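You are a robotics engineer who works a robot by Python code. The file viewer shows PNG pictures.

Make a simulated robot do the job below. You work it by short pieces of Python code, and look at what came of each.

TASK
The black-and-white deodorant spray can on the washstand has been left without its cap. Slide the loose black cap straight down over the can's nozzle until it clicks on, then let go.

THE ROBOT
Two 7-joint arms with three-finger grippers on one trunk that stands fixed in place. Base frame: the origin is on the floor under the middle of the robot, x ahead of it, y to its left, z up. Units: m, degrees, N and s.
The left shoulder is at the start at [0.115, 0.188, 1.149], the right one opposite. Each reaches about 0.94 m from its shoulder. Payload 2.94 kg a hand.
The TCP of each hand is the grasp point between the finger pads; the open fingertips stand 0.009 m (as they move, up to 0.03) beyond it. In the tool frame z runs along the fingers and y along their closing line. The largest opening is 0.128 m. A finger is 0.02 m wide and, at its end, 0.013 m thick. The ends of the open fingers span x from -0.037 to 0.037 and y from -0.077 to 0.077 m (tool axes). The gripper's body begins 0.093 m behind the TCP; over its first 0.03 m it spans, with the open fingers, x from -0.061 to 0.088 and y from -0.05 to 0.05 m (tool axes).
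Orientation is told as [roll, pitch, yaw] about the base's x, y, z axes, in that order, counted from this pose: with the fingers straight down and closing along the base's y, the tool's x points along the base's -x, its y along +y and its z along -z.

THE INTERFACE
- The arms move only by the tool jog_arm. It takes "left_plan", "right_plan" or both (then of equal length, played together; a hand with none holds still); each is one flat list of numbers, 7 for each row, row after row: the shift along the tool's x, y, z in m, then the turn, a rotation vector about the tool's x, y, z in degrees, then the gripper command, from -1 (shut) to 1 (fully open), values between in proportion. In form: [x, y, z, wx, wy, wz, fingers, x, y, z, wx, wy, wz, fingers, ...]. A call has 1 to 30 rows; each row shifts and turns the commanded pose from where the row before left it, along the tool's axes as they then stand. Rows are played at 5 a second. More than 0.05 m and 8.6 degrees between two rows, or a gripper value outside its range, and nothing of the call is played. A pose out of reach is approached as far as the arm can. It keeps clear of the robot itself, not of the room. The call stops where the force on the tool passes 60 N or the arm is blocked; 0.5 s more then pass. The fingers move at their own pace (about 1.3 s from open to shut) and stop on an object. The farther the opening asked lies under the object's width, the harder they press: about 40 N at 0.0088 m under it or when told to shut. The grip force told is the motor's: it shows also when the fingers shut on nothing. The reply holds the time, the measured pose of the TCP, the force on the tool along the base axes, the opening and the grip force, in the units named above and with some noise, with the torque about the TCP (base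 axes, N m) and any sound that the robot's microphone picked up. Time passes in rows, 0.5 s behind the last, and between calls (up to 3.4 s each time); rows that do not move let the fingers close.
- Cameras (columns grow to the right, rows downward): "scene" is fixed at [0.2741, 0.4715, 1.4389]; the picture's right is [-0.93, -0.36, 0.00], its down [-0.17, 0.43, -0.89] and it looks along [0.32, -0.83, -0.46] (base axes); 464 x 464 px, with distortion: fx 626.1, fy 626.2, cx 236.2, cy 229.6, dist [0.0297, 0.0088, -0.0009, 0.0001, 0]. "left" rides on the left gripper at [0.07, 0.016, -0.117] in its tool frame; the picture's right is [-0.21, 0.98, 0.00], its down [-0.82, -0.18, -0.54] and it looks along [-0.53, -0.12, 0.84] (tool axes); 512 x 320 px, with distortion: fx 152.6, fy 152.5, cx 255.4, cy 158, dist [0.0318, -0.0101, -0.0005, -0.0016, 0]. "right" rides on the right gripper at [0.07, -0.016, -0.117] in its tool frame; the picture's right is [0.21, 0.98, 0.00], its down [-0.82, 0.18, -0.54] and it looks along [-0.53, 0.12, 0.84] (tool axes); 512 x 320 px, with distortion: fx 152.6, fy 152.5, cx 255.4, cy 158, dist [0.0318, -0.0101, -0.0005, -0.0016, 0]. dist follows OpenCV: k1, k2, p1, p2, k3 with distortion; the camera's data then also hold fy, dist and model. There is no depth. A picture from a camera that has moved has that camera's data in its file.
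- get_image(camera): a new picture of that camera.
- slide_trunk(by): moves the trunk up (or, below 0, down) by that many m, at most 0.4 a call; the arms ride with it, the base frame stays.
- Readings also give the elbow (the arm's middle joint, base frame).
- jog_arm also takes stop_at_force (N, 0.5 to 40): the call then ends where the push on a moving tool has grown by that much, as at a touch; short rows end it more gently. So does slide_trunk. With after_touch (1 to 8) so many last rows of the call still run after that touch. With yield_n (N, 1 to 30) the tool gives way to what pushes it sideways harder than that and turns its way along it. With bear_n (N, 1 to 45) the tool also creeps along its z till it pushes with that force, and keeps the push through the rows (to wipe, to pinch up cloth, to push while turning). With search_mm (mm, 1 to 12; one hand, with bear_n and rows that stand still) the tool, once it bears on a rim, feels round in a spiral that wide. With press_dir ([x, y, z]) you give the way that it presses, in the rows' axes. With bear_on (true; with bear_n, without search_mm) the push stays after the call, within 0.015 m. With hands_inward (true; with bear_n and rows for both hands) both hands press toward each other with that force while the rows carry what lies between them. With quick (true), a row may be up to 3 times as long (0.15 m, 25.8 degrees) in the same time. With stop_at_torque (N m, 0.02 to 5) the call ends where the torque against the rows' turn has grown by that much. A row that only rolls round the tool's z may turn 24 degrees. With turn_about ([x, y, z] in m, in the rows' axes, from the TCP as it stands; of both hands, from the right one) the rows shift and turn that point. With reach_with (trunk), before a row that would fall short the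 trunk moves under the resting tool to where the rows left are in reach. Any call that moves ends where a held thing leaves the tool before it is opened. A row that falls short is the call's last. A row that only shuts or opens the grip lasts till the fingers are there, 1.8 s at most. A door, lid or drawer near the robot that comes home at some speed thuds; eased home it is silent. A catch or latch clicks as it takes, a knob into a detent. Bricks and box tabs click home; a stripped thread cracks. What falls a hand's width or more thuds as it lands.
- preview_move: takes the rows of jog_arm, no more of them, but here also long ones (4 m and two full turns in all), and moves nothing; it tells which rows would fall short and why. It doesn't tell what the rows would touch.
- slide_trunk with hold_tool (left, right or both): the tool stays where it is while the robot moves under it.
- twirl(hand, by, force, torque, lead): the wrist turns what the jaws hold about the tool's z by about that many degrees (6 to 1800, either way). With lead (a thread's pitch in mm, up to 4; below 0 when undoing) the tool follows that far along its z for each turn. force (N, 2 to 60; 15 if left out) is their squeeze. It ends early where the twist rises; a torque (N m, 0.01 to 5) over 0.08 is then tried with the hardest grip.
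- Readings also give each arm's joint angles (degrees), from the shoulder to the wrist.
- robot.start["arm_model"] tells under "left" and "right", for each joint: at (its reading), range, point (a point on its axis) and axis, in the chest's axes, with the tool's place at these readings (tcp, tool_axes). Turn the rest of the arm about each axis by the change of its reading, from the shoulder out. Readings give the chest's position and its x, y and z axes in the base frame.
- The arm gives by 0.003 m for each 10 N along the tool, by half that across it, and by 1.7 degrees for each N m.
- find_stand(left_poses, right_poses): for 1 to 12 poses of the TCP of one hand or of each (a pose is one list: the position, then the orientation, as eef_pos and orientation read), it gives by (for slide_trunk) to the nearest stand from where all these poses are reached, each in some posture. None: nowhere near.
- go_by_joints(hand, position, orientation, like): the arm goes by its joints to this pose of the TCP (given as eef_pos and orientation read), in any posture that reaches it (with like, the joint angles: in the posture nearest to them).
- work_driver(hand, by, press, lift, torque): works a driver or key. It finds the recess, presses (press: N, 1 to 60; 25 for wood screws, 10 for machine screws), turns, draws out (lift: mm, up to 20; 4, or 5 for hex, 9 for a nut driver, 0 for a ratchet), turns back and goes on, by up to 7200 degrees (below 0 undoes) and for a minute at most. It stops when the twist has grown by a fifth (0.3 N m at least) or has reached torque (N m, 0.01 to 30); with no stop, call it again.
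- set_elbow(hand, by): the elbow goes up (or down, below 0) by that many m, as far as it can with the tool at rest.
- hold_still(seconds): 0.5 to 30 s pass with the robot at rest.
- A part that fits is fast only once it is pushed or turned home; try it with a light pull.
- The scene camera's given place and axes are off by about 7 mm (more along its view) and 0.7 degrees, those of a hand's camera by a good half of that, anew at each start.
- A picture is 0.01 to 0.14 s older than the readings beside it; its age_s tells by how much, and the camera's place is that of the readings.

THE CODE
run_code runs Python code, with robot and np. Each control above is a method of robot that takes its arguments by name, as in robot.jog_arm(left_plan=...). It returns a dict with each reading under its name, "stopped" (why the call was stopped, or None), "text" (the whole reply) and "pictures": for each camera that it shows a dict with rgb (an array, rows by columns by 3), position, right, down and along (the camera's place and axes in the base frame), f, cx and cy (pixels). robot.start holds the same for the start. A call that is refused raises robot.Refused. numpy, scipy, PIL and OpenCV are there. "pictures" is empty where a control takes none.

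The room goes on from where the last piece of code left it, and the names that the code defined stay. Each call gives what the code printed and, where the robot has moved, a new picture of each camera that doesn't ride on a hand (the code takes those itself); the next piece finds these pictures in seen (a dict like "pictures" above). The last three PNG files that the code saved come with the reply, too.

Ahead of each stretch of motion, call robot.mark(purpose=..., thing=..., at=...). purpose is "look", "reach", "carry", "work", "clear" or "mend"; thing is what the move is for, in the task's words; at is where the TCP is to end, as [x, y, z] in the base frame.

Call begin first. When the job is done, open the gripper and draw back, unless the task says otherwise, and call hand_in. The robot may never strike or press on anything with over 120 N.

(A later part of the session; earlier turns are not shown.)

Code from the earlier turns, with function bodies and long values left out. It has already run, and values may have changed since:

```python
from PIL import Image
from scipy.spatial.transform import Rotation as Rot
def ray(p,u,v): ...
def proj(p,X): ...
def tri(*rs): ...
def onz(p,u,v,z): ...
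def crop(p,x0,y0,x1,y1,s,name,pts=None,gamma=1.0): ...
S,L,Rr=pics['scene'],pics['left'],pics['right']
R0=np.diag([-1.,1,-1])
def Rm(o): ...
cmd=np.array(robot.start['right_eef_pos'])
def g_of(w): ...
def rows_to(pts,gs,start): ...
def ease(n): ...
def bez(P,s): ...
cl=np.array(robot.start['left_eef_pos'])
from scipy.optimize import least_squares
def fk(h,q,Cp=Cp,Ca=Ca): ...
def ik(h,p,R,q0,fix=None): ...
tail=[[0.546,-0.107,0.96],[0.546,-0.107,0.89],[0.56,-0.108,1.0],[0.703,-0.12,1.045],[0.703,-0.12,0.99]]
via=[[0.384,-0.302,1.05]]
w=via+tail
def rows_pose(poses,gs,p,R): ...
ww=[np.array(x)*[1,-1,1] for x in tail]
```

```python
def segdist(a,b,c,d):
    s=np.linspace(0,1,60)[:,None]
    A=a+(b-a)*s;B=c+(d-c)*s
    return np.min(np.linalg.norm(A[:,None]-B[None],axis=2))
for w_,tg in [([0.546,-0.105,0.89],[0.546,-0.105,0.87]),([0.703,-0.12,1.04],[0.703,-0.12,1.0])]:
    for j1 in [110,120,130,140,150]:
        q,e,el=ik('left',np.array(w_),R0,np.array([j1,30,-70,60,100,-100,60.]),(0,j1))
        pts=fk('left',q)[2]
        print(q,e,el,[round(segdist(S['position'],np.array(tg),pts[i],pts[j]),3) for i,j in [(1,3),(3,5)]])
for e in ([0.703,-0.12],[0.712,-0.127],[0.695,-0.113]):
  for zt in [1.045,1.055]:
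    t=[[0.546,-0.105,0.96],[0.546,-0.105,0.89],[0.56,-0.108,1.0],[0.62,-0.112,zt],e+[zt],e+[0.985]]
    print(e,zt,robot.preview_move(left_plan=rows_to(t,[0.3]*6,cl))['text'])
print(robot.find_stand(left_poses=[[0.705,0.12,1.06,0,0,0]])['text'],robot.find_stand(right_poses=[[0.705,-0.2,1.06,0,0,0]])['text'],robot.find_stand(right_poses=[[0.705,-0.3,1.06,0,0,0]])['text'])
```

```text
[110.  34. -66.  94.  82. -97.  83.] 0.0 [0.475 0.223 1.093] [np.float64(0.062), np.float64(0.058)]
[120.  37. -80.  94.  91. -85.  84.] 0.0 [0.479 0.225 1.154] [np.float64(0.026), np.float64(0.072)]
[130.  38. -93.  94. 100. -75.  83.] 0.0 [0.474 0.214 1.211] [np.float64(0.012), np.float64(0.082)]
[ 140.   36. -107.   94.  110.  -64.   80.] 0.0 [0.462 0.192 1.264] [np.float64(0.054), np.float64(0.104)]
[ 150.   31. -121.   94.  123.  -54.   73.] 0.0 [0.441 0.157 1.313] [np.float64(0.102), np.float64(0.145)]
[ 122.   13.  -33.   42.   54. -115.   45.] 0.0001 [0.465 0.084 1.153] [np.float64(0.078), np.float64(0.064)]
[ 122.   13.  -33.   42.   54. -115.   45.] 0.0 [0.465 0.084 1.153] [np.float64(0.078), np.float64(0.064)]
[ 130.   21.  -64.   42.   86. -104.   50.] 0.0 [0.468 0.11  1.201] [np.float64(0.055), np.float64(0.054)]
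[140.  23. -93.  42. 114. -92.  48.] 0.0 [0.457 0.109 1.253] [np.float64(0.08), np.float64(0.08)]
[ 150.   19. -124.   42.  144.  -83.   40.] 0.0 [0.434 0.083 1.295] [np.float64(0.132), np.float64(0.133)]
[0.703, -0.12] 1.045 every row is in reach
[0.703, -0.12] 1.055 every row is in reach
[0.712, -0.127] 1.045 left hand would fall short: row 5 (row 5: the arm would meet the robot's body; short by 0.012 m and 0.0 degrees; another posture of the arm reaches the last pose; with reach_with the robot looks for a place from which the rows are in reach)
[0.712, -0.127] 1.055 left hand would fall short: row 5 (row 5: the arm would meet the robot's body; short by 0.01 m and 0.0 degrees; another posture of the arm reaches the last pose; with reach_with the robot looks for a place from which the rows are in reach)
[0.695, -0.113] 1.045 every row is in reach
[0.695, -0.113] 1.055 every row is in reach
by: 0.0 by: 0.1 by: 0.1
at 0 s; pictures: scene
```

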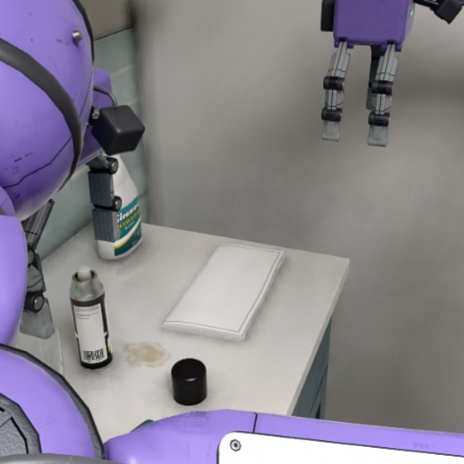

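```python
robot.mark(purpose='reach',thing='loose black cap',at=[0.546,-0.107,0.89])
done=False
for pos in ([0.535,-0.13,1.05],[0.53,-0.16,1.06],[0.52,-0.19,1.07]):
    for j1 in (122,114):
        q,e,el=ik('right',np.array(pos),R0,np.array([j1,70,-60,105,100,-100,65.]),(0,j1))
        try:
            r=robot.go_by_joints(hand='right',position=pos,orientation=[0,0,0],like=[float(x) for x in q])
            done=True;print(pos,q,r['text']);break
        except robot.Refused as ex: print(pos,q,ex)
    if done:break
views=[dict(p=Rr,pos=np.array(robot.start['right_eef_pos']),ori=robot.start['right_orientation'])]
def snap(r):
    p=robot.get_image(camera='right')['pictures']['right']
    views.append(dict(p=p,pos=np.array(r['right_eef_pos']),ori=r['right_orientation']))
    Image.fromarray(p['rgb']).resize((1024,640),Image.LANCZOS).save('right.png')
    return p
if done: P1=snap(r)
```

```text
[0.535, -0.13, 1.05] [122.  73. -66. 111. 106. -99.  68.] it found no way there; nothing moved
[0.535, -0.13, 1.05] [ 114.   70.  -55.  111.  103. -105.   70.] it found no way there; nothing moved
[0.53, -0.16, 1.06] [ 122.   78.  -65.  112.  107. -100.   65.] it found no way there; nothing moved
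[0.53, -0.16, 1.06] [ 114.   75.  -54.  112.  105. -105.   66.] it found no way there; nothing moved
[0.52, -0.19, 1.07] [ 122.   83.  -65.  114.  109. -101.   62.] it found no way there; nothing moved
[0.52, -0.19, 1.07] [ 114.   81.  -54.  113.  107. -105.   63.] it found no way there; nothing moved
at 0 s; pictures: scene
```

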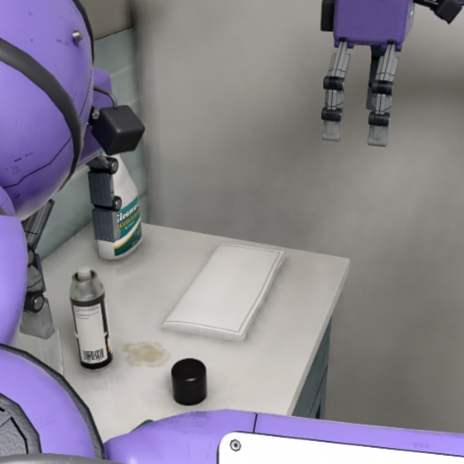

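```python
o,d=ray(S,140,100);print('room corner',o+d*(0.945-o[0])/d[0])
import itertools,time
t0=time.time()
for via in ([[0.35,-0.31,1.12]],[[0.33,-0.33,1.1]],[[0.36,-0.36,1.1]],[[0.40,-0.38,1.08]],[[0.35,-0.31,1.0]],[[0.38,-0.36,1.0]],[[0.33,-0.3,1.17],[0.36,-0.27,1.0]],[[0.384,-0.40,1.17],[0.45,-0.38,1.03]]):
    w=via+tail
    print(via,robot.preview_move(right_plan=rows_to(w,[0.3]*len(w),cmd))['text'][:130])
for yaw in [0,-30,-50]:
  for e in ([0.703,-0.12],[0.708,-0.124]):
    zt=1.045
    t=[[0.546,-0.105,0.96],[0.546,-0.105,0.89],[0.56,-0.108,0.98],[0.63,-0.112,zt],e+[zt],e+[0.985]]
    ps=[(x,Rm([0,0,yaw])) for x in t]
    print(yaw,e,robot.preview_move(left_plan=rows_pose(ps,[0.3]*6,cl,R0))['text'][:130])
print(time.time()-t0)
```

```text
room corner [ 0.945      -0.70200093  1.05817692]
[[0.35, -0.31, 1.12]] right hand would fall short: row 2, 3, 4, 5, 6 (row 2: joint 2 at its end (1 is at the shoulder); short by 0.009 m and 0.0 degrees
[[0.33, -0.33, 1.1]] right hand would fall short: row 4, 5, 6 (row 4: the arm would meet the robot's body; short by 0.042 m and 0.0 degrees; the last p
[[0.36, -0.36, 1.1]] right hand would fall short: row 4, 5, 6 (row 4: the arm would meet the robot's body; short by 0.045 m and 0.0 degrees; the last p
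[[0.4, -0.38, 1.08]] right hand would fall short: row 4, 5, 6 (row 4: the arm would meet the robot's body; short by 0.043 m and 0.0 degrees; the last p
[[0.35, -0.31, 1.0]] right hand would fall short: row 4, 5, 6 (row 4: the arm would meet the robot's body; short by 0.045 m and 0.0 degrees; the last p
[[0.38, -0.36, 1.0]] right hand would fall short: row 4, 5, 6 (row 4: the arm would meet the robot's body; short by 0.043 m and 0.0 degrees; the last p
[[0.33, -0.3, 1.17], [0.36, -0.27, 1.0]] right hand would fall short: row 5, 6, 7 (row 5: the arm would meet the robot's body; short by 0.043 m and 0.0 degrees; the last p
[[0.384, -0.4, 1.17], [0.45, -0.38, 1.03]] right hand would fall short: row 5, 6, 7 (row 5: the arm would meet the robot's body; short by 0.045 m and 0.0 degrees; the last p
0 [0.703, -0.12] every row is in reach
0 [0.708, -0.124] every row is in reach
-30 [0.703, -0.12] every row is in reach
-30 [0.708, -0.124] every row is in reach
-50 [0.703, -0.12] every row is in reach
-50 [0.708, -0.124] left hand would fall short: row 5 (row 5: the arm would meet the robot's body; short by 0.008 m and 0.0 degrees; another posture o
13.295938730239868
at 0 s; pictures: scene
```

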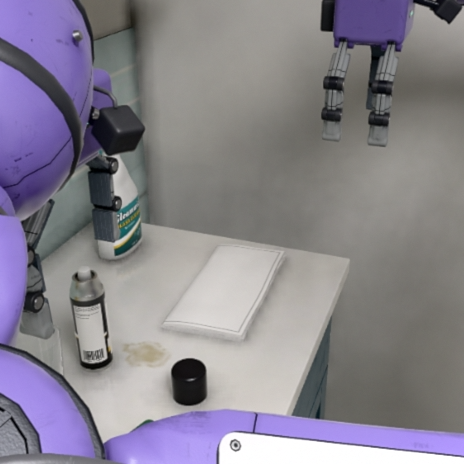

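```python
robot.mark(purpose='reach',thing='loose black cap',at=[0.545,-0.105,0.89])
cmd=cl.copy()
def go(pts,gs,**kw):
    global cmd
    if np.isscalar(gs): gs=[gs]*len(pts)
    r=robot.jog_arm(left_plan=rows_to(pts,gs,cmd),**kw)
    cmd=np.array(pts[-1],float)
    print(r['text'])
    return r
views=[dict(p=L,pos=cl.copy(),ori=robot.start['left_orientation'])]
def snap(r,n=4):
    ps=[robot.get_image(camera='left')['pictures']['left'] for i in range(n)]
    p=dict(ps[-1]);p['rgb']=np.mean([x['rgb'] for x in ps],0).round().astype(np.uint8)
    for k in ['position','right','down','along']: p[k]=np.mean([x[k] for x in ps],0)
    print([x['position'] for x in ps])
    views.append(dict(p=p,pos=np.array(r['left_eef_pos']),ori=r['left_orientation']))
    Image.fromarray(p['rgb']).resize((1024,640),Image.LANCZOS).save('left.png')
    return p
tgt=np.array([0.545,-0.104,1.03])
s=ease(11)
pts=bez([cmd,[0.547,-0.07,1.15],tgt],s)
r=go(pts,[1+(g_of(0.08)-1)*t for t in s])
P1=snap(r)
```

```text
clock: 2.7
left_eef_pos: [0.5447, -0.105, 1.0295]
left_orientation: [-0.2, 0.1, 0.2]
left_ft_force: [-0.1, 0.1, -0.3]
left_torque: [0.01, -0.02, 0.01]
left_opening: 0.0809
left_grasp_force: 0.2
left_joint angles: [129.1, 38.6, -70.2, 91.5, 100.8, -97.6, 82.9]
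left_elbow: [0.4725, 0.2203, 1.2187]
right_eef_pos: [0.3837, -0.302, 1.1926]
right_orientation: [0.0, 0.0, 0.0]
right_ft_force: [0.0, 0.2, 0.6]
right_torque: [0.02, 0.0, -0.02]
right_opening: 0.1281
right_grasp_force: 0.0
right_joint angles: [46.0, 116.7, 26.4, 114.9, 130.9, -111.1, 48.7]
right_elbow: [0.1647, -0.5161, 1.2888]
left joints allow a turn about the tool's z of: [250.0, -50.0]
trunk travel left (down, up): [-0.346, 0.201]
chest position: [0.0661, -0.0014, 1.1391]
chest axes: [[0.8451, 0.0, -0.5346], [0.0, 1.0, 0.0], [0.5346, 0.0, 0.8451]]
[array([ 0.4734, -0.0875,  1.1455]), array([ 0.4734, -0.0875,  1.1455]), array([ 0.4734, -0.0875,  1.1455]), array([ 0.4734, -0.0875,  1.1455])]
at 3 s; pictures: scene, left.png
```

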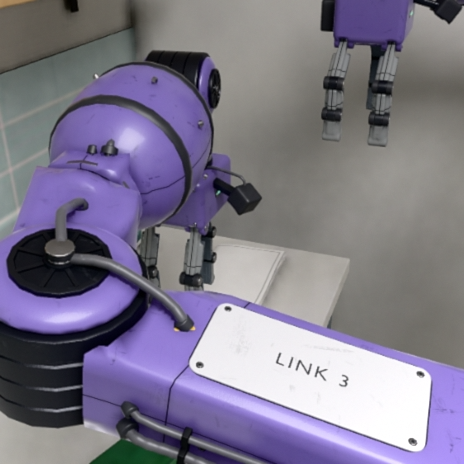

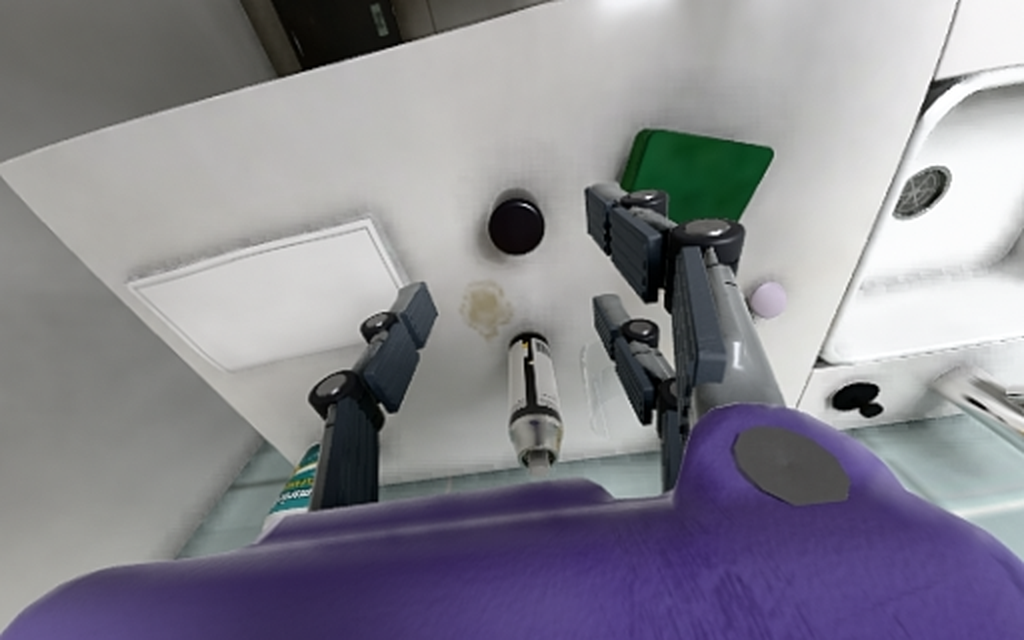

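```python
S1=seen['scene']
crop(S1,0,0,170,150,5,'a.png',gamma=.7)
crop(P1,225,85,295,175,10,'b.png',gamma=.7)
crop(P1,235,155,315,245,10,'c.png',gamma=.8)
```

```text
at 3 s; pictures: a.png, b.png, c.png
```

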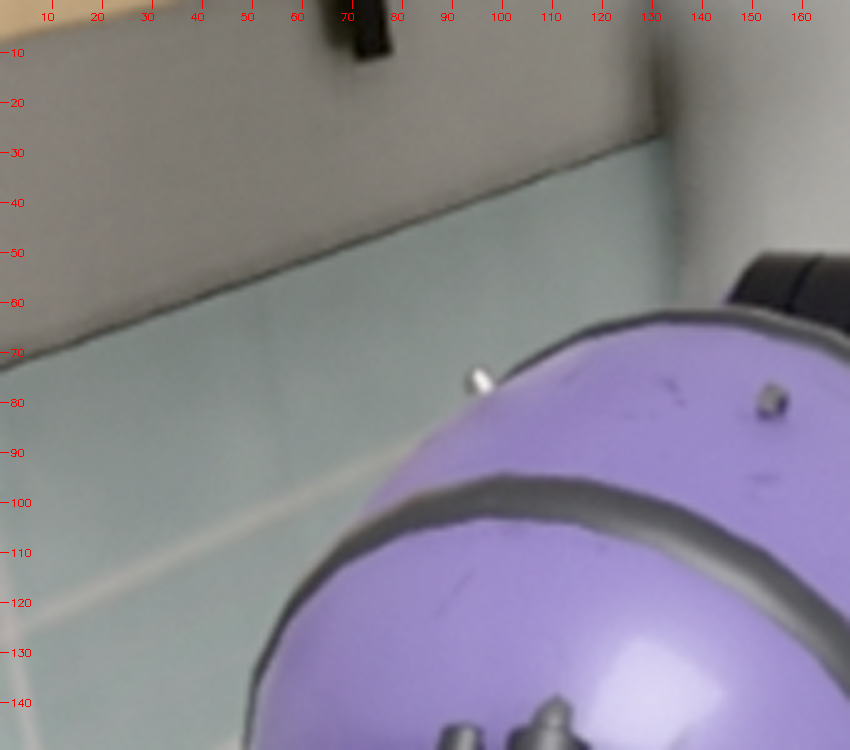

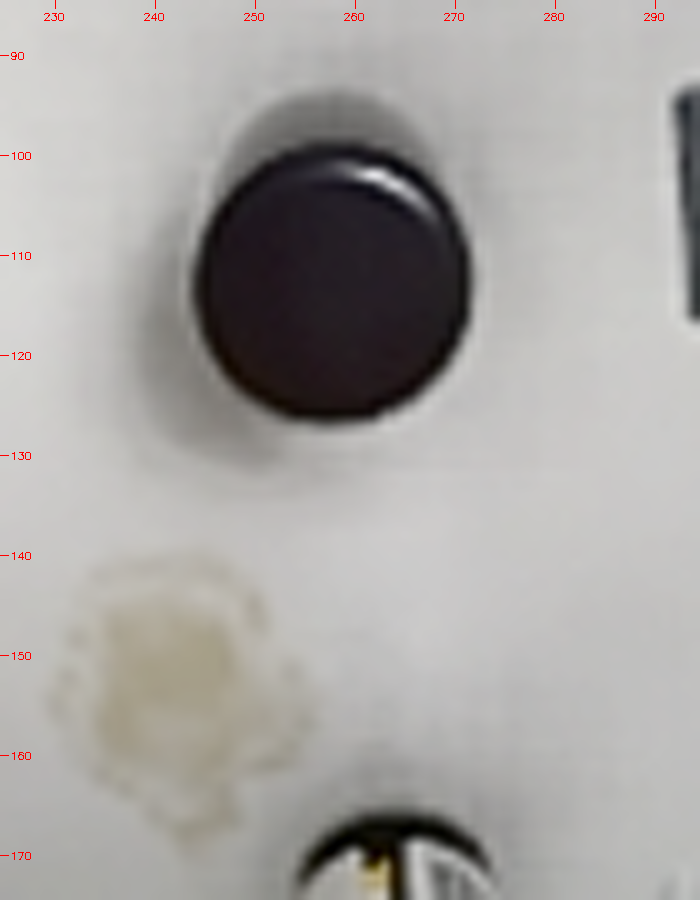

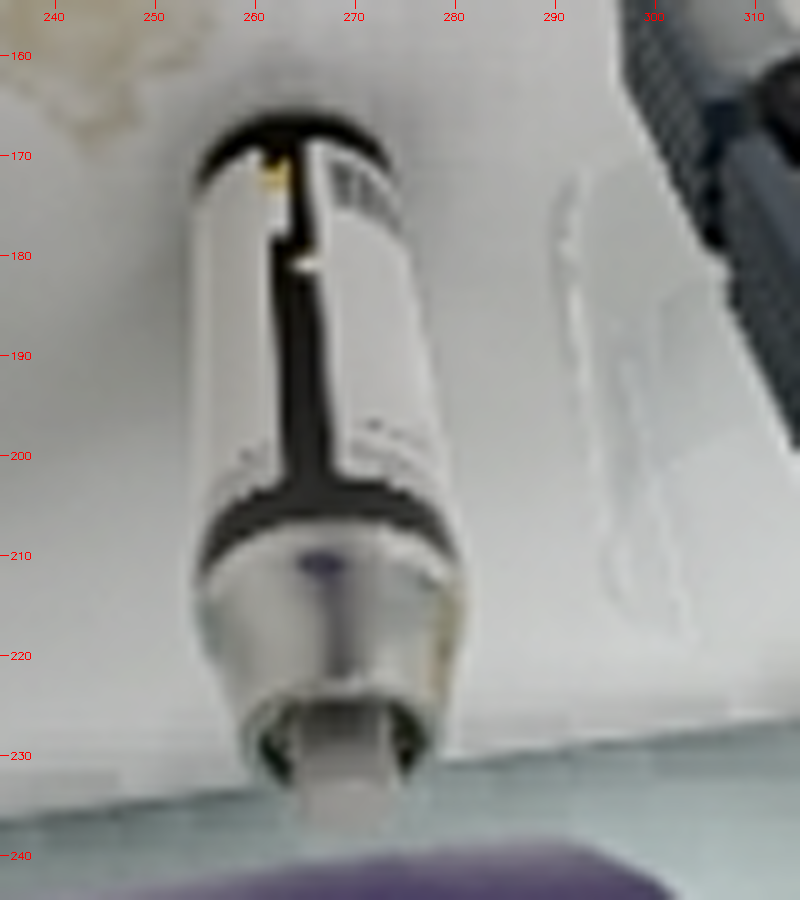

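```python
from scipy.ndimage import map_coordinates
from scipy.spatial import ConvexHull
def circ(c,rad,a=None,ax=None):
    a=np.linspace(0,2*np.pi,180,endpoint=False) if a is None else a
    P=np.stack([rad*np.cos(a),rad*np.sin(a),0*a],1)
    if ax is not None: P=P@ax.T
    return np.array(c)+P
def capsil(p,x,y,z0,h,rad,tilt=(0,0),fil=0.003):
    A=Rot.from_rotvec([tilt[0],tilt[1],0]).as_matrix()
    prof=[(0,rad),(h-fil,rad),(h-fil*.3,rad-fil*.3),(h,rad-fil)]
    X=np.vstack([circ(np.array([x,y,z0])+A@[0,0,z],r_,ax=A) for z,r_ in prof])
    uv=proj(p,X);return uv[ConvexHull(uv).vertices]
def resample(poly,n,closed=True):
    P=np.vstack([poly,poly[:1]]) if closed else poly
    s=np.r_[0,np.cumsum(np.linalg.norm(np.diff(P,axis=0),axis=1))]
    t=np.linspace(0,s[-1],n,endpoint=not closed)
    f=lambda t:np.stack([np.interp(t,s,P[:,k],period=s[-1] if closed else None) for k in (0,1)],1)
    T=f(t+.3)-f(t-.3);T/=np.linalg.norm(T,axis=1)[:,None]
    return f(t),np.stack([T[:,1],-T[:,0]],1)
def edges(p,pts,nrm,w=2.5,sign=1,thr=15):
    g=p['rgb'].astype(float).mean(2);out=[]
    t=np.arange(-w,w+.01,.1)
    for a,n in zip(pts,nrm):
        q=a+t[:,None]*n;v=map_coordinates(g,[q[:,1],q[:,0]],order=3)
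        d=sign*np.gradient(v,t);i=d.argmax()
        if d[i]>thr and 1<i<len(t)-2:
            m=(abs(t-t[i])<1.3)&(d>d[i]*.3)
            out.append(a+n*np.average(t[m],weights=d[m]-d[i]*.3))
    return np.array(out)
def sd(poly,E,closed=True):
    A=poly if closed else poly[:-1];B=np.roll(poly,-1,0) if closed else poly[1:]
    D=B-A;t=np.clip(((E[:,None]-A)*D).sum(2)/((D*D).sum(1)+1e-12),0,1)
    V=E[:,None]-(A+t[...,None]*D);d=np.linalg.norm(V,axis=2);i=d.argmin(1);k=np.arange(len(E))
    return d[k,i]*np.sign(V[k,i,0]*D[i,1]-V[k,i,1]*D[i,0])
print(tri(ray(L,170.5,109.5),ray(P1,257.8,113.6)))
x=np.array([0.545,-0.105,0.86,0.038,0.0225])
for it in range(3):
    E=[edges(v['p'],*resample(capsil(v['p'],*x),60)) for v in views]
    s=least_squares(lambda x:np.concatenate([sd(capsil(v['p'],*x),e) for v,e in zip(views,E)]),x,x_scale=1e-3,loss='soft_l1',f_scale=.3,diff_step=1e-5)
    x=s.x;print(x.round(4),np.std(s.fun))
capx=x
print('can bot',tri(ray(L,195.5,155),ray(P1,264,175.5)))
print('noz',tri(ray(Rr,290.7,218),ray(P1,269,234.5)))
```

```text
(array([ 0.54305197, -0.09954093,  0.90588492]), [np.float64(0.00026913086894799593), np.float64(0.000269130868948131)])
[ 0.544  -0.1008  0.8631  0.0448  0.0217] 0.7076668587272352
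[ 0.5436 -0.0997  0.8653  0.044   0.0218] 0.5070428325711328
[ 0.5436 -0.0996  0.8653  0.0441  0.0218] 0.4225295611727191
can bot (array([ 0.69620461, -0.11625227,  0.87023041]), [np.float64(0.00021103189994166148), np.float64(0.00021103189994162912)])
noz (array([ 0.7056612 , -0.11630742,  1.00408318]), [np.float64(0.0013655953045430178), np.float64(0.0013655953045429278)])
at 3 s; pictures: none, as the robot has not moved
```

```python
def toolpts(v,X): return v['pos']+np.array(X)@Rm(v['ori']).T
def tips(o,z): return [[0.01,-o/2,z],[-0.01,-o/2,z],[0.037,o/2,z],[0.017,o/2,z],[-0.017,o/2,z],[-0.037,o/2,z]]
a=proj(L,toolpts(views[0],tips(0.128,0.009)));print(a)
for z in (0.01,0.015,0.02): print(proj(P1,toolpts(views[1],tips(0.0809,z))).round(1).tolist())
b=proj(P1,toolpts(views[1],tips(0.0809,0.02)))
crop(L,160,75,380,205,5,'a.png',pts=a,gamma=.7)
crop(P1,180,80,350,200,6,'b.png',pts=b,gamma=.7)
```

```text
[[187.53973443 153.82687501]
 [196.36960366 170.1337746 ]
 [326.60268802  93.57845318]
 [325.67336696 118.69824682]
 [324.52661741 152.81564824]
 [324.03259874 169.191637  ]]
[[209.6, 150.7], [217.0, 167.4], [293.1, 102.9], [295.0, 126.5], [297.6, 158.8], [299.0, 174.4]]
[[210.9, 148.2], [218.0, 164.6], [291.9, 101.5], [293.8, 124.4], [296.5, 156.1], [297.8, 171.5]]
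[[212.1, 145.8], [219.0, 161.9], [290.7, 100.1], [292.6, 122.5], [295.4, 153.5], [296.8, 168.7]]
at 3 s; pictures: a.png, b.png
```

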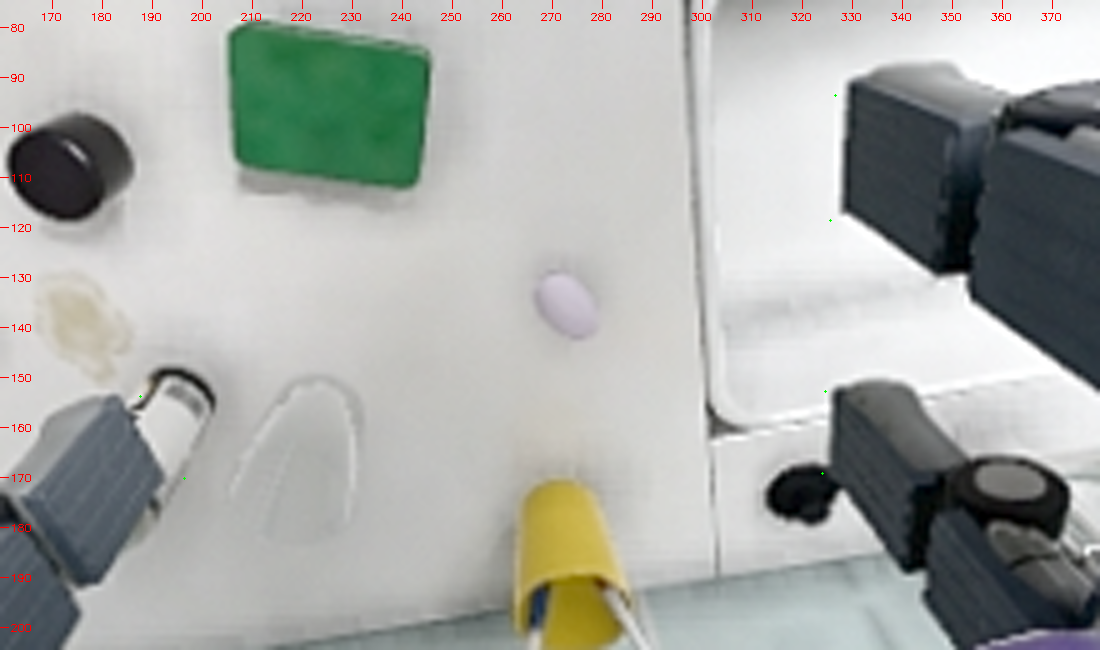

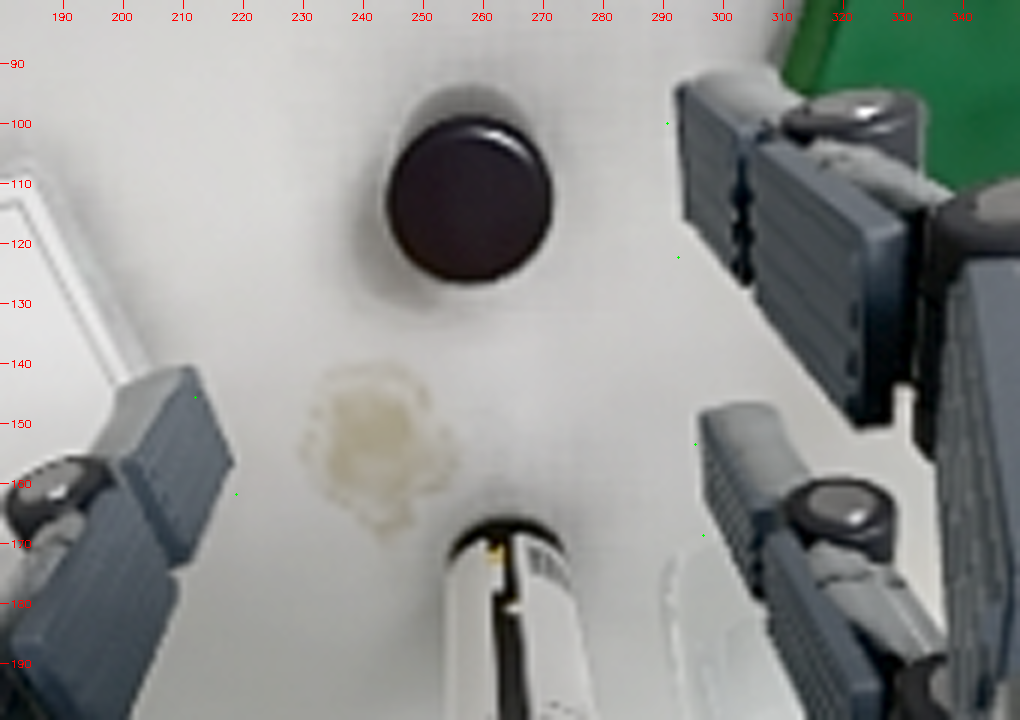

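```python
obs0=np.array([[183.3,153.4],[192.5,170.3],[329.2,90.3],[328.2,117],[326.6,152.3],[326.2,169]])
obs1=np.array([[211.3,140.3],[218.4,156.5],[292,93.5],[293.6,116],[296,148.2],[297.3,163.5]])
CT=np.array([0.07,0.016,-0.117])
CA=np.array([L['right'],L['down'],L['along']])@Rm(robot.start['left_orientation'])
print(CA, Rm(robot.start['left_orientation']).T@(L['position']-cl), Rm(views[1]['ori']).T@(P1['position']-views[1]['pos']))
Tcam=dict(L,position=CT,right=CA[0],down=CA[1],along=CA[2])
def cal(p,c):
    A=np.array([p['right'],p['down'],p['along']])
    Rt=A.T@CA   # tool->base
    A2=Rot.from_rotvec(c[3:6]).as_matrix()@A
    return dict(p,position=p['position']+Rt@c[:3],right=A2[0],down=A2[1],along=A2[2])
def fres(c,z1): return np.r_[(proj(cal(Tcam,c),np.array(tips(.128,.009)))-obs0).ravel(),(proj(cal(Tcam,c),np.array(tips(.0809,z1)))-obs1).ravel()]
s=least_squares(lambda x:np.r_[fres(x,x[6])/.5,x[:3]/.003,x[3:6]/.005],np.r_[np.zeros(6),.025],x_scale=1e-3)
print(s.x.round(4),(s.fun[:24]*.5).round(1))
c0=s.x[:6]
x=capx
s=least_squares(lambda x:np.concatenate([sd(capsil(cal(v['p'],c0),*x),e) for v,e in zip(views,E)]),x,x_scale=1e-3,loss='soft_l1',f_scale=.3,diff_step=1e-5)
print(s.x.round(4))
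```

```text
[[-0.21359933  0.97699751 -0.00227799]
 [-0.82145662 -0.18084436 -0.54091973]
 [-0.52896841 -0.11373222  0.84107784]] [ 0.07050375  0.01519634 -0.11670383] [ 0.07144083  0.01734419 -0.11593674]
[-0.0028 -0.0007  0.0057  0.003  -0.0027  0.0012  0.0259] [-0.2 -0.   0.1  0.1  0.1 -0.5 -0.2 -0.4 -0.3  0.2 -0.6  0.5  0.8 -0.1
  0.5  0.3 -0.2 -0.4 -0.   0.3  0.1  0.1  0.1  0.3]
[ 0.5479 -0.1001  0.859   0.0432  0.0219]
at 3 s; pictures: none, as the robot has not moved
```

```python
tgt=np.array([0.5475,-0.104,0.904])
robot.mark(purpose='reach',thing='loose black cap',at=tgt.tolist())
s=ease(9)
r=go(bez([cmd,tgt],s),[g_of(0.08-0.015*t) for t in s])
P2=snap(r,2)
x=np.array([0.5479,-0.1001,0.859,0.0432,0.0219])
crop(P2,190,80,330,200,7,'a.png',pts=resample(capsil(cal(P2,c0),*x),60)[0],gamma=.6)
```

```text
clock: 4.9
left_eef_pos: [0.5463, -0.1039, 0.9018]
left_orientation: [0.0, 0.2, -0.1]
left_ft_force: [-0.6, -0.8, 0.1]
left_torque: [-0.03, -0.01, 0.02]
left_opening: 0.0668
left_grasp_force: 0.0
left_joint angles: [118.8, 36.7, -76.2, 94.2, 90.8, -88.6, 83.2]
left_elbow: [0.479, 0.2269, 1.1466]
right_eef_pos: [0.3837, -0.302, 1.1926]
right_orientation: [0.0, 0.0, 0.0]
right_ft_force: [-1.0, -0.9, 0.1]
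right_torque: [0.01, 0.01, 0.0]
right_opening: 0.1281
right_grasp_force: 0.3
right_joint angles: [45.9, 116.5, 26.2, 115.1, 130.7, -110.9, 48.7]
right_elbow: [0.1644, -0.5153, 1.292]
left joints allow a turn about the tool's z of: [250.0, -80.0]
trunk travel left (down, up): [-0.346, 0.201]
chest position: [0.0653, 0.0007, 1.1406]
chest axes: [[0.8463, 0.0, -0.5328], [0.0, 1.0, 0.0], [0.5328, 0.0, 0.8463]]
[array([ 0.4769, -0.0881,  1.0187]), array([ 0.4769, -0.0881,  1.0187])]
at 5 s; pictures: scene, left.png, a.png
```

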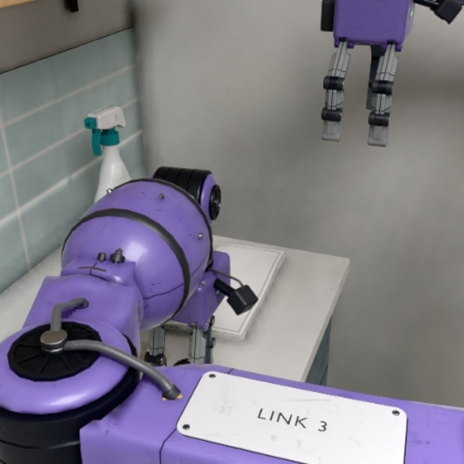

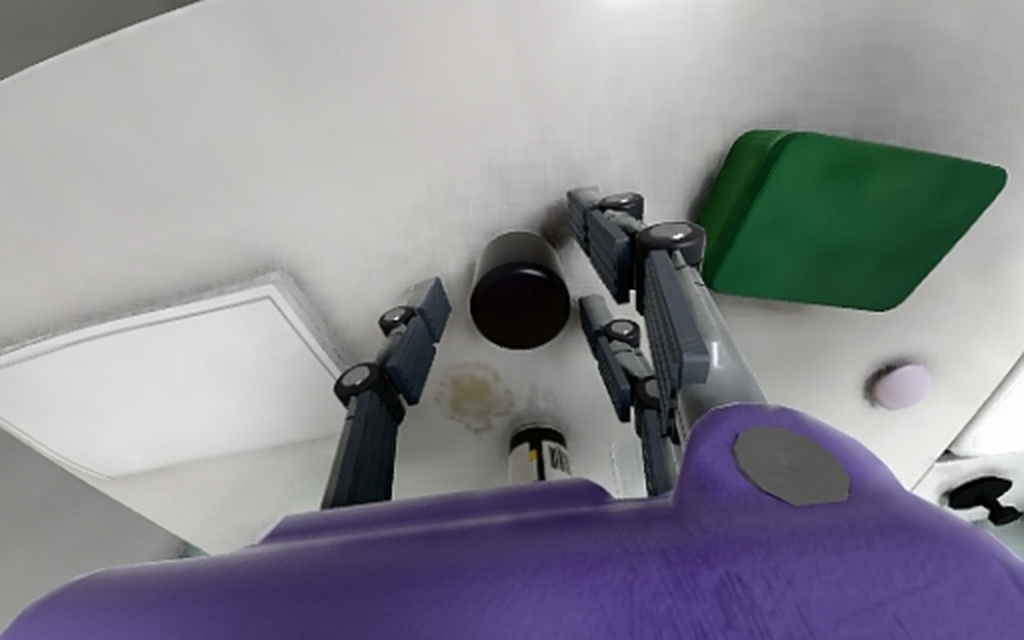

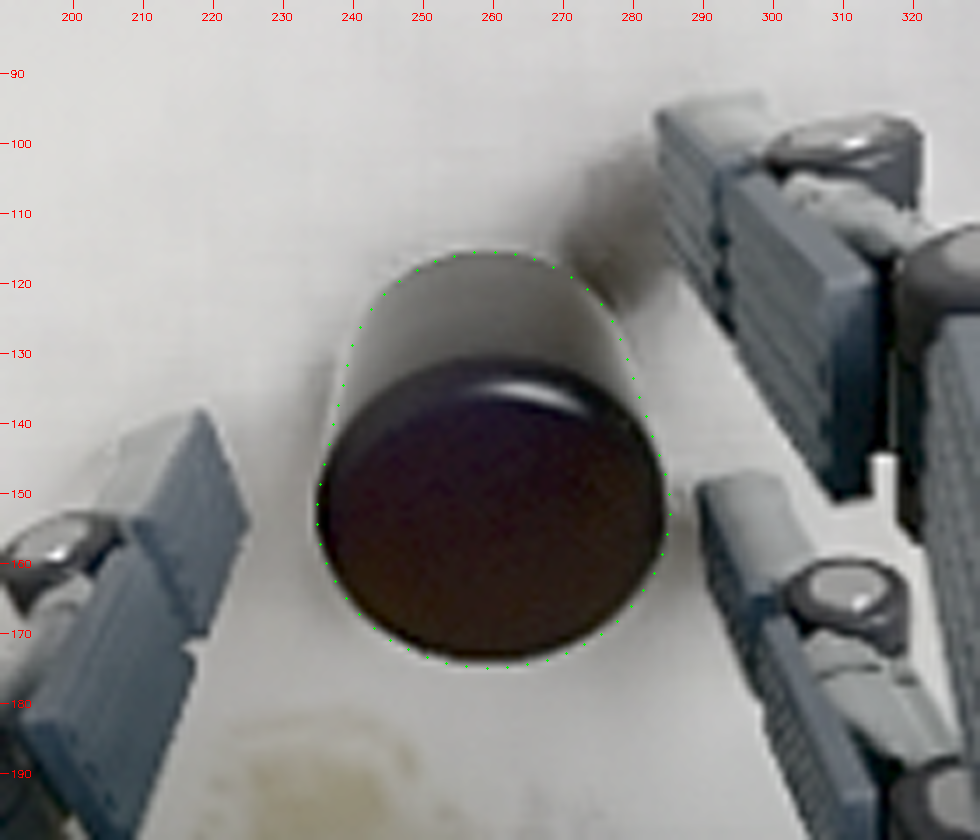

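```python
x=np.array([0.5479,-0.1001,0.859,0.0432,0.0219])
for it in range(3):
    E=[edges(v['p'],*resample(capsil(cal(v['p'],c0),*x),70),thr=10) for v in views]
    s=least_squares(lambda x:np.concatenate([sd(capsil(cal(v['p'],c0),*x),e) for v,e in zip(views,E)]),x,x_scale=1e-3,loss='soft_l1',f_scale=.3,diff_step=1e-5)
    x=s.x;print(x.round(4),np.std(s.fun))
capx=x
def toolpose(p):
    A=np.array([p['right'],p['down'],p['along']]);Rt=A.T@CA
    return p['position']-Rt@CT,Rt
tp,Rt=toolpose(P2);print(tp,Rt.T@(capx[:3]+[0,0,.03]-tp))
```

```text
[ 0.5481 -0.1004  0.8573  0.0442  0.0218] 0.5089700467630908
[ 0.5481 -0.1004  0.8573  0.0442  0.0218] 0.4805432472760455
[ 0.5481 -0.1004  0.8572  0.0443  0.0218] 0.519981968938167
[ 0.54595519 -0.10492478  0.90124352] [-0.0022163   0.00461199  0.01399343]
at 5 s; pictures: none, as the robot has not moved
```

```python
tgt=cmd+[0.0017,0.0003,0]
robot.mark(purpose='reach',thing='loose black cap',at=tgt.tolist())
r=go([tgt]*6,[g_of(.052),g_of(.042),g_of(.036),g_of(.030),g_of(.022),g_of(.022)])
P3=snap(r,2)
crop(P3,190,80,330,200,7,'a.png',pts=resample(capsil(cal(P3,c0),*capx),60)[0],gamma=.6)
```

```text
clock: 6.7
left_eef_pos: [0.5488, -0.1046, 0.9033]
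left_orientation: [0.0, 0.2, 0.3]
left_ft_force: [-0.4, 0.2, -0.4]
left_mean force: [0.14, -0.23, 0.15]
left_torque: [0.0, 0.01, 0.02]
left_opening: 0.04
left_grasp_force: 37.6
left_joint angles: [118.8, 36.7, -76.1, 93.8, 90.8, -88.7, 83.4]
left_elbow: [0.479, 0.2269, 1.1466]
right_eef_pos: [0.3837, -0.302, 1.1925]
right_orientation: [0.0, 0.0, 0.0]
right_ft_force: [-0.5, 0.1, -0.6]
right_mean force: [-0.13, 0.08, -0.17]
right_torque: [0.04, 0.0, 0.0]
right_opening: 0.1281
right_grasp_force: 0.1
right_joint angles: [45.9, 116.5, 26.2, 115.1, 130.7, -110.9, 48.7]
right_elbow: [0.1644, -0.5153, 1.292]
left joints allow a turn about the tool's z of: [250.0, -80.0]
trunk travel left (down, up): [-0.346, 0.201]
chest position: [0.0653, 0.0007, 1.1406]
chest axes: [[0.8463, 0.0, -0.5328], [0.0, 1.0, 0.0], [0.5328, 0.0, 0.8463]]
[array([ 0.4776, -0.0878,  1.0209]), array([ 0.4776, -0.0878,  1.0209])]
at 7 s; pictures: scene, left.png, a.png
```

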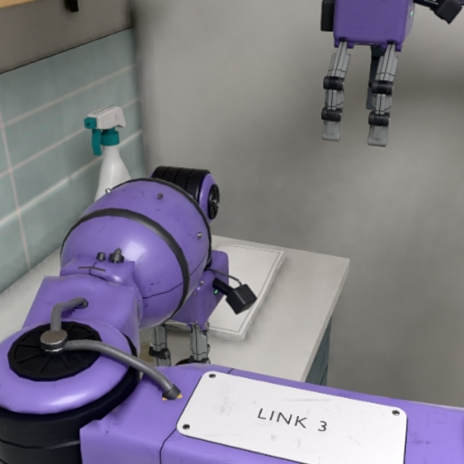

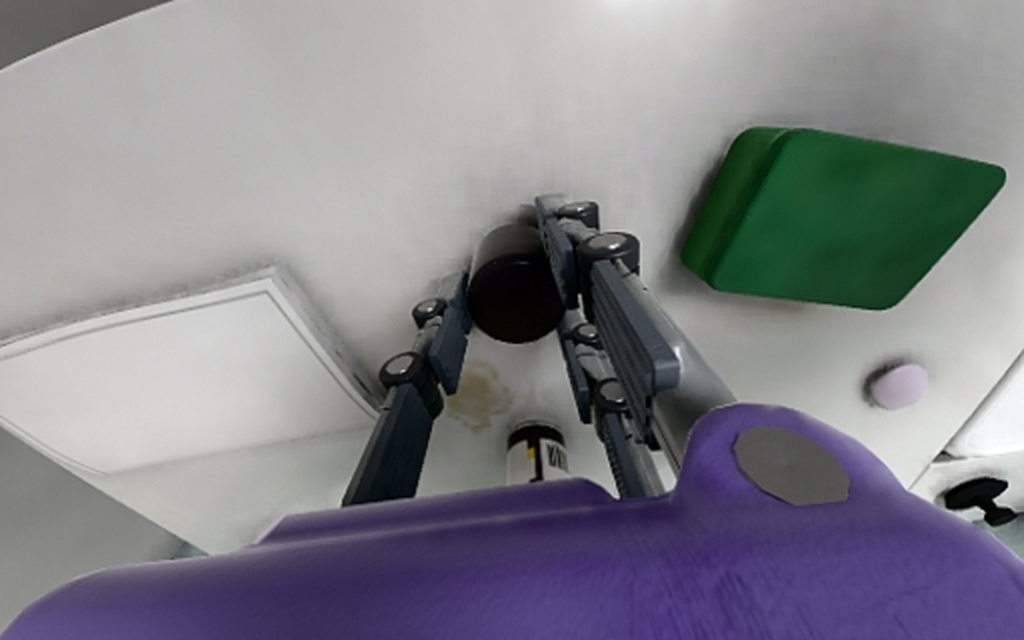

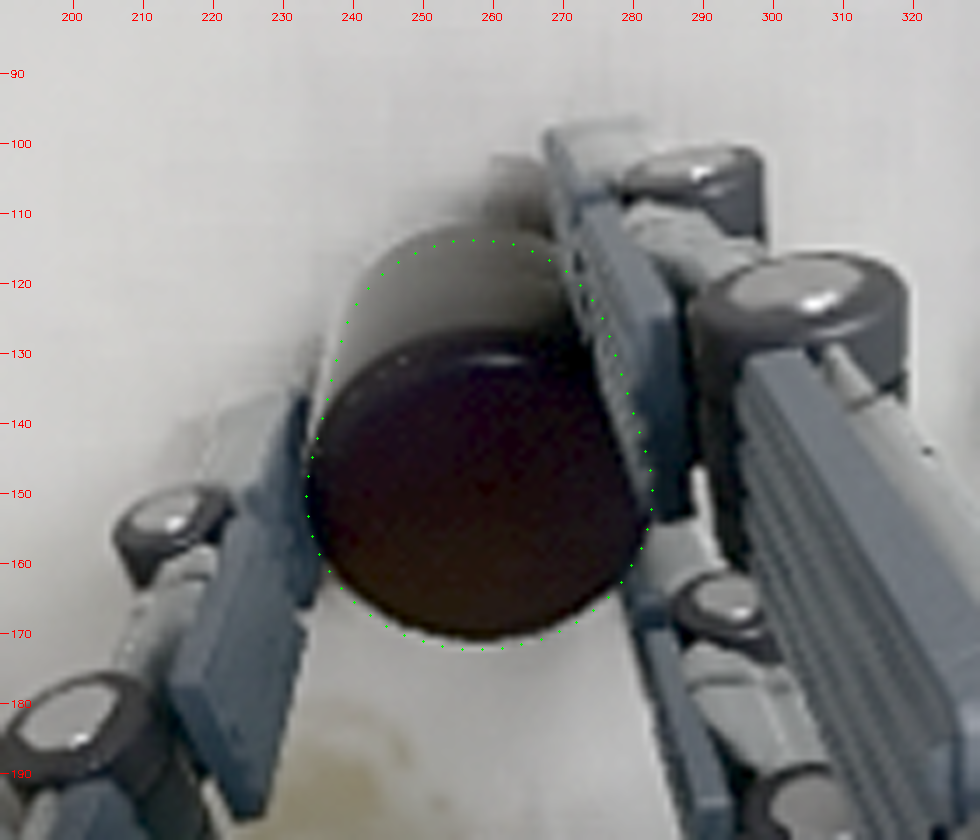

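```python
def arc(p,x,y,z,rad,half=65):
    a0=np.arctan2(p['position'][1]-y,p['position'][0]-x)
    return proj(p,circ([x,y,z],rad,a0+np.radians(np.linspace(-half,half,60))))
def arcedges(p,x,y,z,rad,sign,n=25,half=60,w=2.0):
    pts,nr=resample(arc(p,x,y,z,rad,half),n,False)
    up=proj(p,[[x,y,z+.005]])[0]-proj(p,[[x,y,z]])[0]
    nr=nr*np.sign(nr[n//2]@up)
    return edges(p,pts,nr,w=w,sign=sign,thr=12)
C=[cal(v['p'],c0) for v in views]
print(tri(ray(C[0],195.5,155),ray(C[1],264,175.5)))
x=np.array([0.701,-0.118,0.859,0.0218])
for it in range(3):
    EB=[arcedges(p,*x,-1) for p in C]
    s=least_squares(lambda x:np.concatenate([sd(arc(p,*x,90),e,False) for p,e in zip(C,EB) if len(e)]),x,x_scale=1e-3,loss='soft_l1',f_scale=.3,diff_step=1e-5)
    x=s.x;print(x.round(4),np.std(s.fun),[len(e) for e in EB])
canx=x
def zat(p,u,v,x,y,rad):
    o,d=ray(p,u,v);D=np.hypot(x-o[0],y-o[1])-rad;return o[2]+d[2]*D/np.hypot(d[0],d[1])
for nm,u,v,rad in [('band low',266,202,.0218),('band top',266,206.7,.0218),('rim near',268,223.5,.013),('noz top far',269,237.5,-.007)]:
    print(nm,zat(C[1],u,v,x[0],x[1],rad))
# heights in the scene picture, relative to the can's foot
b=onz(S,95.5,359,0.86)
for nm,u,v,rad in [('foot',93,368.5,.0218),('band low',84,306,.0218),('band top',83,301,.0218),('rim',84,275.5,0),('noz top',83.8,269,0)]:
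    print(nm,zat(S,u,v,b[0],b[1],rad)-.86)
```

```text
(array([ 0.70120668, -0.11642477,  0.86397663]), [np.float64(0.00045598726955732105), np.float64(0.00045598726955753437)])
[ 0.6959 -0.1156  0.8638  0.0227] 0.4183963806059996 [25, 24, 25, 25]
[ 0.6954 -0.1154  0.8642  0.0227] 0.433516853418682 [25, 25, 25, 25]
[ 0.6954 -0.1154  0.8642  0.0227] 0.4340381126857355 [25, 25, 25, 25]
band low 0.9659459055525776
band top 0.9754990400596519
rim near 0.9993267629894547
noz top far 1.0091309286044376
foot 0.0015307684540680766
band low 0.10669899944487393
band top 0.11468187050921974
rim 0.14000679974975128
noz top 0.14991983543436482
at 7 s; pictures: none, as the robot has not moved
```

```python
G=g_of(.022)
mid=np.array([0.615,-0.112,1.058])
leg1=bez([cmd,cmd+[0,0,.09],[0.565,-0.106,1.05],mid],ease(11))
for e in ([0.697,-0.119],[0.702,-0.121],[0.706,-0.122]):
    for zt in (1.059,1.063):
        leg2=bez([mid,e+[zt]],ease(7));leg3=bez([e+[zt],e+[1.005]],ease(5))
        t=leg1+leg2+leg3
        print(e,zt,robot.preview_move(left_plan=rows_to(t,[G]*len(t),cmd))['text'])
```

```text
[0.697, -0.119] 1.059 left hand would fall short: row 13, 14, 15, 16, 17 (row 13: the arm would meet the robot's body; short by 0.009 m and 0.0 degrees; another posture of the arm reaches the last pose; with reach_with the robot looks for a place from which the rows are in reach)
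[0.697, -0.119] 1.063 left hand would fall short: row 13, 14, 15, 16, 17, 18 (row 13: the arm would meet the robot's body; short by 0.009 m and 0.0 degrees; another posture of the arm reaches the last pose; with reach_with the robot looks for a place from which the rows are in reach)
[0.702, -0.121] 1.059 left hand would fall short: row 13, 14, 15, 16, 17, 18 (row 13: the arm would meet the robot's body; short by 0.009 m and 0.0 degrees; another posture of the arm reaches the last pose; with reach_with the robot looks for a place from which the rows are in reach)
[0.702, -0.121] 1.063 left hand would fall short: row 13, 14, 15, 16, 17, 18 (row 13: the arm would meet the robot's body; short by 0.011 m and 0.0 degrees; another posture of the arm reaches the last pose; with reach_with the robot looks for a place from which the rows are in reach)
[0.706, -0.122] 1.059 left hand would fall short: row 13, 14, 15, 16, 17, 18 (row 13: the arm would meet the robot's body; short by 0.006 m and 0.0 degrees; another posture of the arm reaches the last pose; with reach_with the robot looks for a place from which the rows are in reach)
[0.706, -0.122] 1.063 left hand would fall short: row 13, 14, 15, 16, 17, 18 (row 13: the arm would meet the robot's body; short by 0.011 m and 0.0 degrees; another posture of the arm reaches the last pose; with reach_with the robot looks for a place from which the rows are in reach)
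at 7 s; pictures: scene
```

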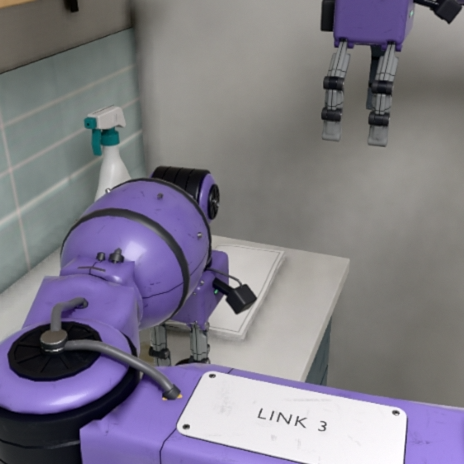

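```python
e=[0.700,-0.120]
for p_ in ([0.66,-0.115,1.06],[0.68,-0.118,1.06],[0.69,-0.119,1.06],[0.70,-0.12,1.06],[0.70,-0.12,1.01]):
    print(p_,robot.find_stand(left_poses=[p_+[0,0,0]])['text'])
def pv(t,yaw=0,tag=''):
    ps=[(x,Rm([0,0,yaw])) for x in t]
    print(tag,yaw,robot.preview_move(left_plan=rows_pose(ps,[G]*len(t),cmd,R0))['text'][:210])
for yaw in (0,-25,25,50):
    pv([[0.55,-0.105,0.96],[0.62,-0.112,1.04],[0.65,-0.115,1.06],e+[1.06],e+[1.005]],yaw)
for x_ in (0.58,0.62,0.66,0.70):
    for z_ in (1.06,1.09):
        pv([[0.55,-0.105,0.96],[x_,-0.104-(x_-.55)*.107,z_]],0,(x_,z_))
```

```text
[0.66, -0.115, 1.06] by: 0.1
[0.68, -0.118, 1.06] by: 0.1
[0.69, -0.119, 1.06] by: None
[0.7, -0.12, 1.06] by: None
[0.7, -0.12, 1.01] by: None
 0 left hand would fall short: row 3, 4, 5 (row 3: the arm would meet the robot's body; short by 0.036 m and 0.0 degrees; another posture of the arm reaches the last pose; with reach_with the robot looks for a pla
 -25 left hand would fall short: row 3, 4, 5 (row 3: the arm would meet the robot's body; short by 0.035 m and 0.0 degrees; another posture of the arm reaches the last pose; with reach_with the robot looks for a pla
 25 left hand would fall short: row 3, 4, 5 (row 3: the arm would meet the robot's body; short by 0.037 m and 0.0 degrees; another posture of the arm reaches the last pose; with reach_with the robot looks for a pla
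 50 left hand would fall short: row 2, 3, 4, 5 (row 2: the arm would meet the robot's body; short by 0.01 m and 0.0 degrees; another posture of the arm reaches the last pose; with reach_with the robot looks for a p
(0.58, 1.06) 0 every row is in reach
(0.58, 1.09) 0 left hand would fall short: row 2 (row 2: the arm would meet the robot's body; short by 0.022 m and 0.0 degrees; the last pose is in reach with the trunk moved by 0.05 m; with reach_with the robot looks for a p
(0.62, 1.06) 0 every row is in reach
(0.62, 1.09) 0 left hand would fall short: row 2 (row 2: the arm would meet the robot's body; short by 0.062 m and 0.0 degrees; the last pose is in reach with the trunk moved by 0.05 m; with reach_with the robot looks for a p
(0.66, 1.06) 0 left hand would fall short: row 2 (row 2: the arm would meet the robot's body; short by 0.047 m and 0.0 degrees; the last pose is in reach with the trunk moved by 0.05 m; with reach_with the robot looks for a p
(0.66, 1.09) 0 left hand would fall short: row 2 (row 2: the arm would meet the robot's body; short by 0.064 m and 0.0 degrees; the last pose is in reach with the trunk moved by 0.05 m; with reach_with the robot looks for a p
(0.7, 1.06) 0 left hand would fall short: row 2 (row 2: the arm would meet the robot's body; short by 0.066 m and 0.0 degrees; the last pose is in reach with the trunk moved by 0.05 m; with reach_with the robot looks for a p
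(0.7, 1.09) 0 left hand would fall short: row 2 (row 2: the arm would meet the robot's body; short by 0.097 m and 0.0 degrees; the last pose is in reach with the trunk moved by 0.1 m; with reach_with the robot looks for a pl
at 7 s; pictures: scene
```

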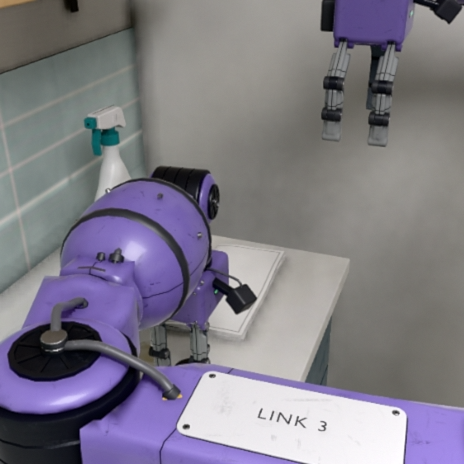

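```python
robot.mark(purpose='carry',thing='loose black cap',at=[0.699,-0.119,1.06])
r=robot.slide_trunk(by=0.07)
print(r['text'])
cmd=cmd+[0,0,0.07]
P4=snap(r,2)
mid=np.array([0.615,-0.112,1.06])
leg1=bez([cmd,cmd+[0.005,0,.07],mid],ease(8))
for e in ([0.697,-0.119],[0.702,-0.121],[0.708,-0.123]):
    for zt in (1.065,):
        leg2=bez([mid,e+[zt]],ease(7));leg3=bez([e+[zt],e+[1.005]],ease(5))
        t=leg1+leg2+leg3
        print(e,zt,robot.preview_move(left_plan=rows_to(t,[G]*len(t),cmd))['text'])
```

```text
clock: 8.2
left_eef_pos: [0.5492, -0.1049, 0.9731]
left_orientation: [0.1, -0.2, 0.2]
left_ft_force: [0.3, 0.8, 0.2]
left_torque: [-0.02, 0.0, 0.01]
left_opening: 0.04
left_grasp_force: 37.3
left_joint angles: [101.1, 28.8, -56.0, 91.0, 76.2, -104.8, 79.5]
left_elbow: [0.4549, 0.2097, 1.134]
right_eef_pos: [0.3855, -0.3029, 1.2611]
right_orientation: [-0.1, 0.3, 0.0]
right_ft_force: [0.3, -0.4, -0.4]
right_torque: [0.01, 0.02, -0.02]
right_opening: 0.1281
right_grasp_force: 0.0
right_joint angles: [43.0, 122.9, 18.3, 113.1, 132.7, -104.6, 42.1]
right_elbow: [0.1332, -0.501, 1.3945]
trunk travel left (down, up): [-0.416, 0.131]
chest position: [0.0539, 0.0005, 1.2076]
chest axes: [[0.8854, 0.0001, -0.4648], [0.0, 1.0, 0.0002], [0.4648, -0.0001, 0.8854]]
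[array([ 0.4789, -0.0877,  1.09  ]), array([ 0.4789, -0.0877,  1.09  ])]
[0.697, -0.119] 1.065 every row is in reach
[0.702, -0.121] 1.065 every row is in reach
[0.708, -0.123] 1.065 left hand would fall short: row 15 (row 15: the arm would meet the robot's body; short by 0.006 m and 0.0 degrees; another posture of the arm reaches the last pose; with reach_with the robot looks for a place from which the rows are in reach)
at 8 s; pictures: scene, left.png
```

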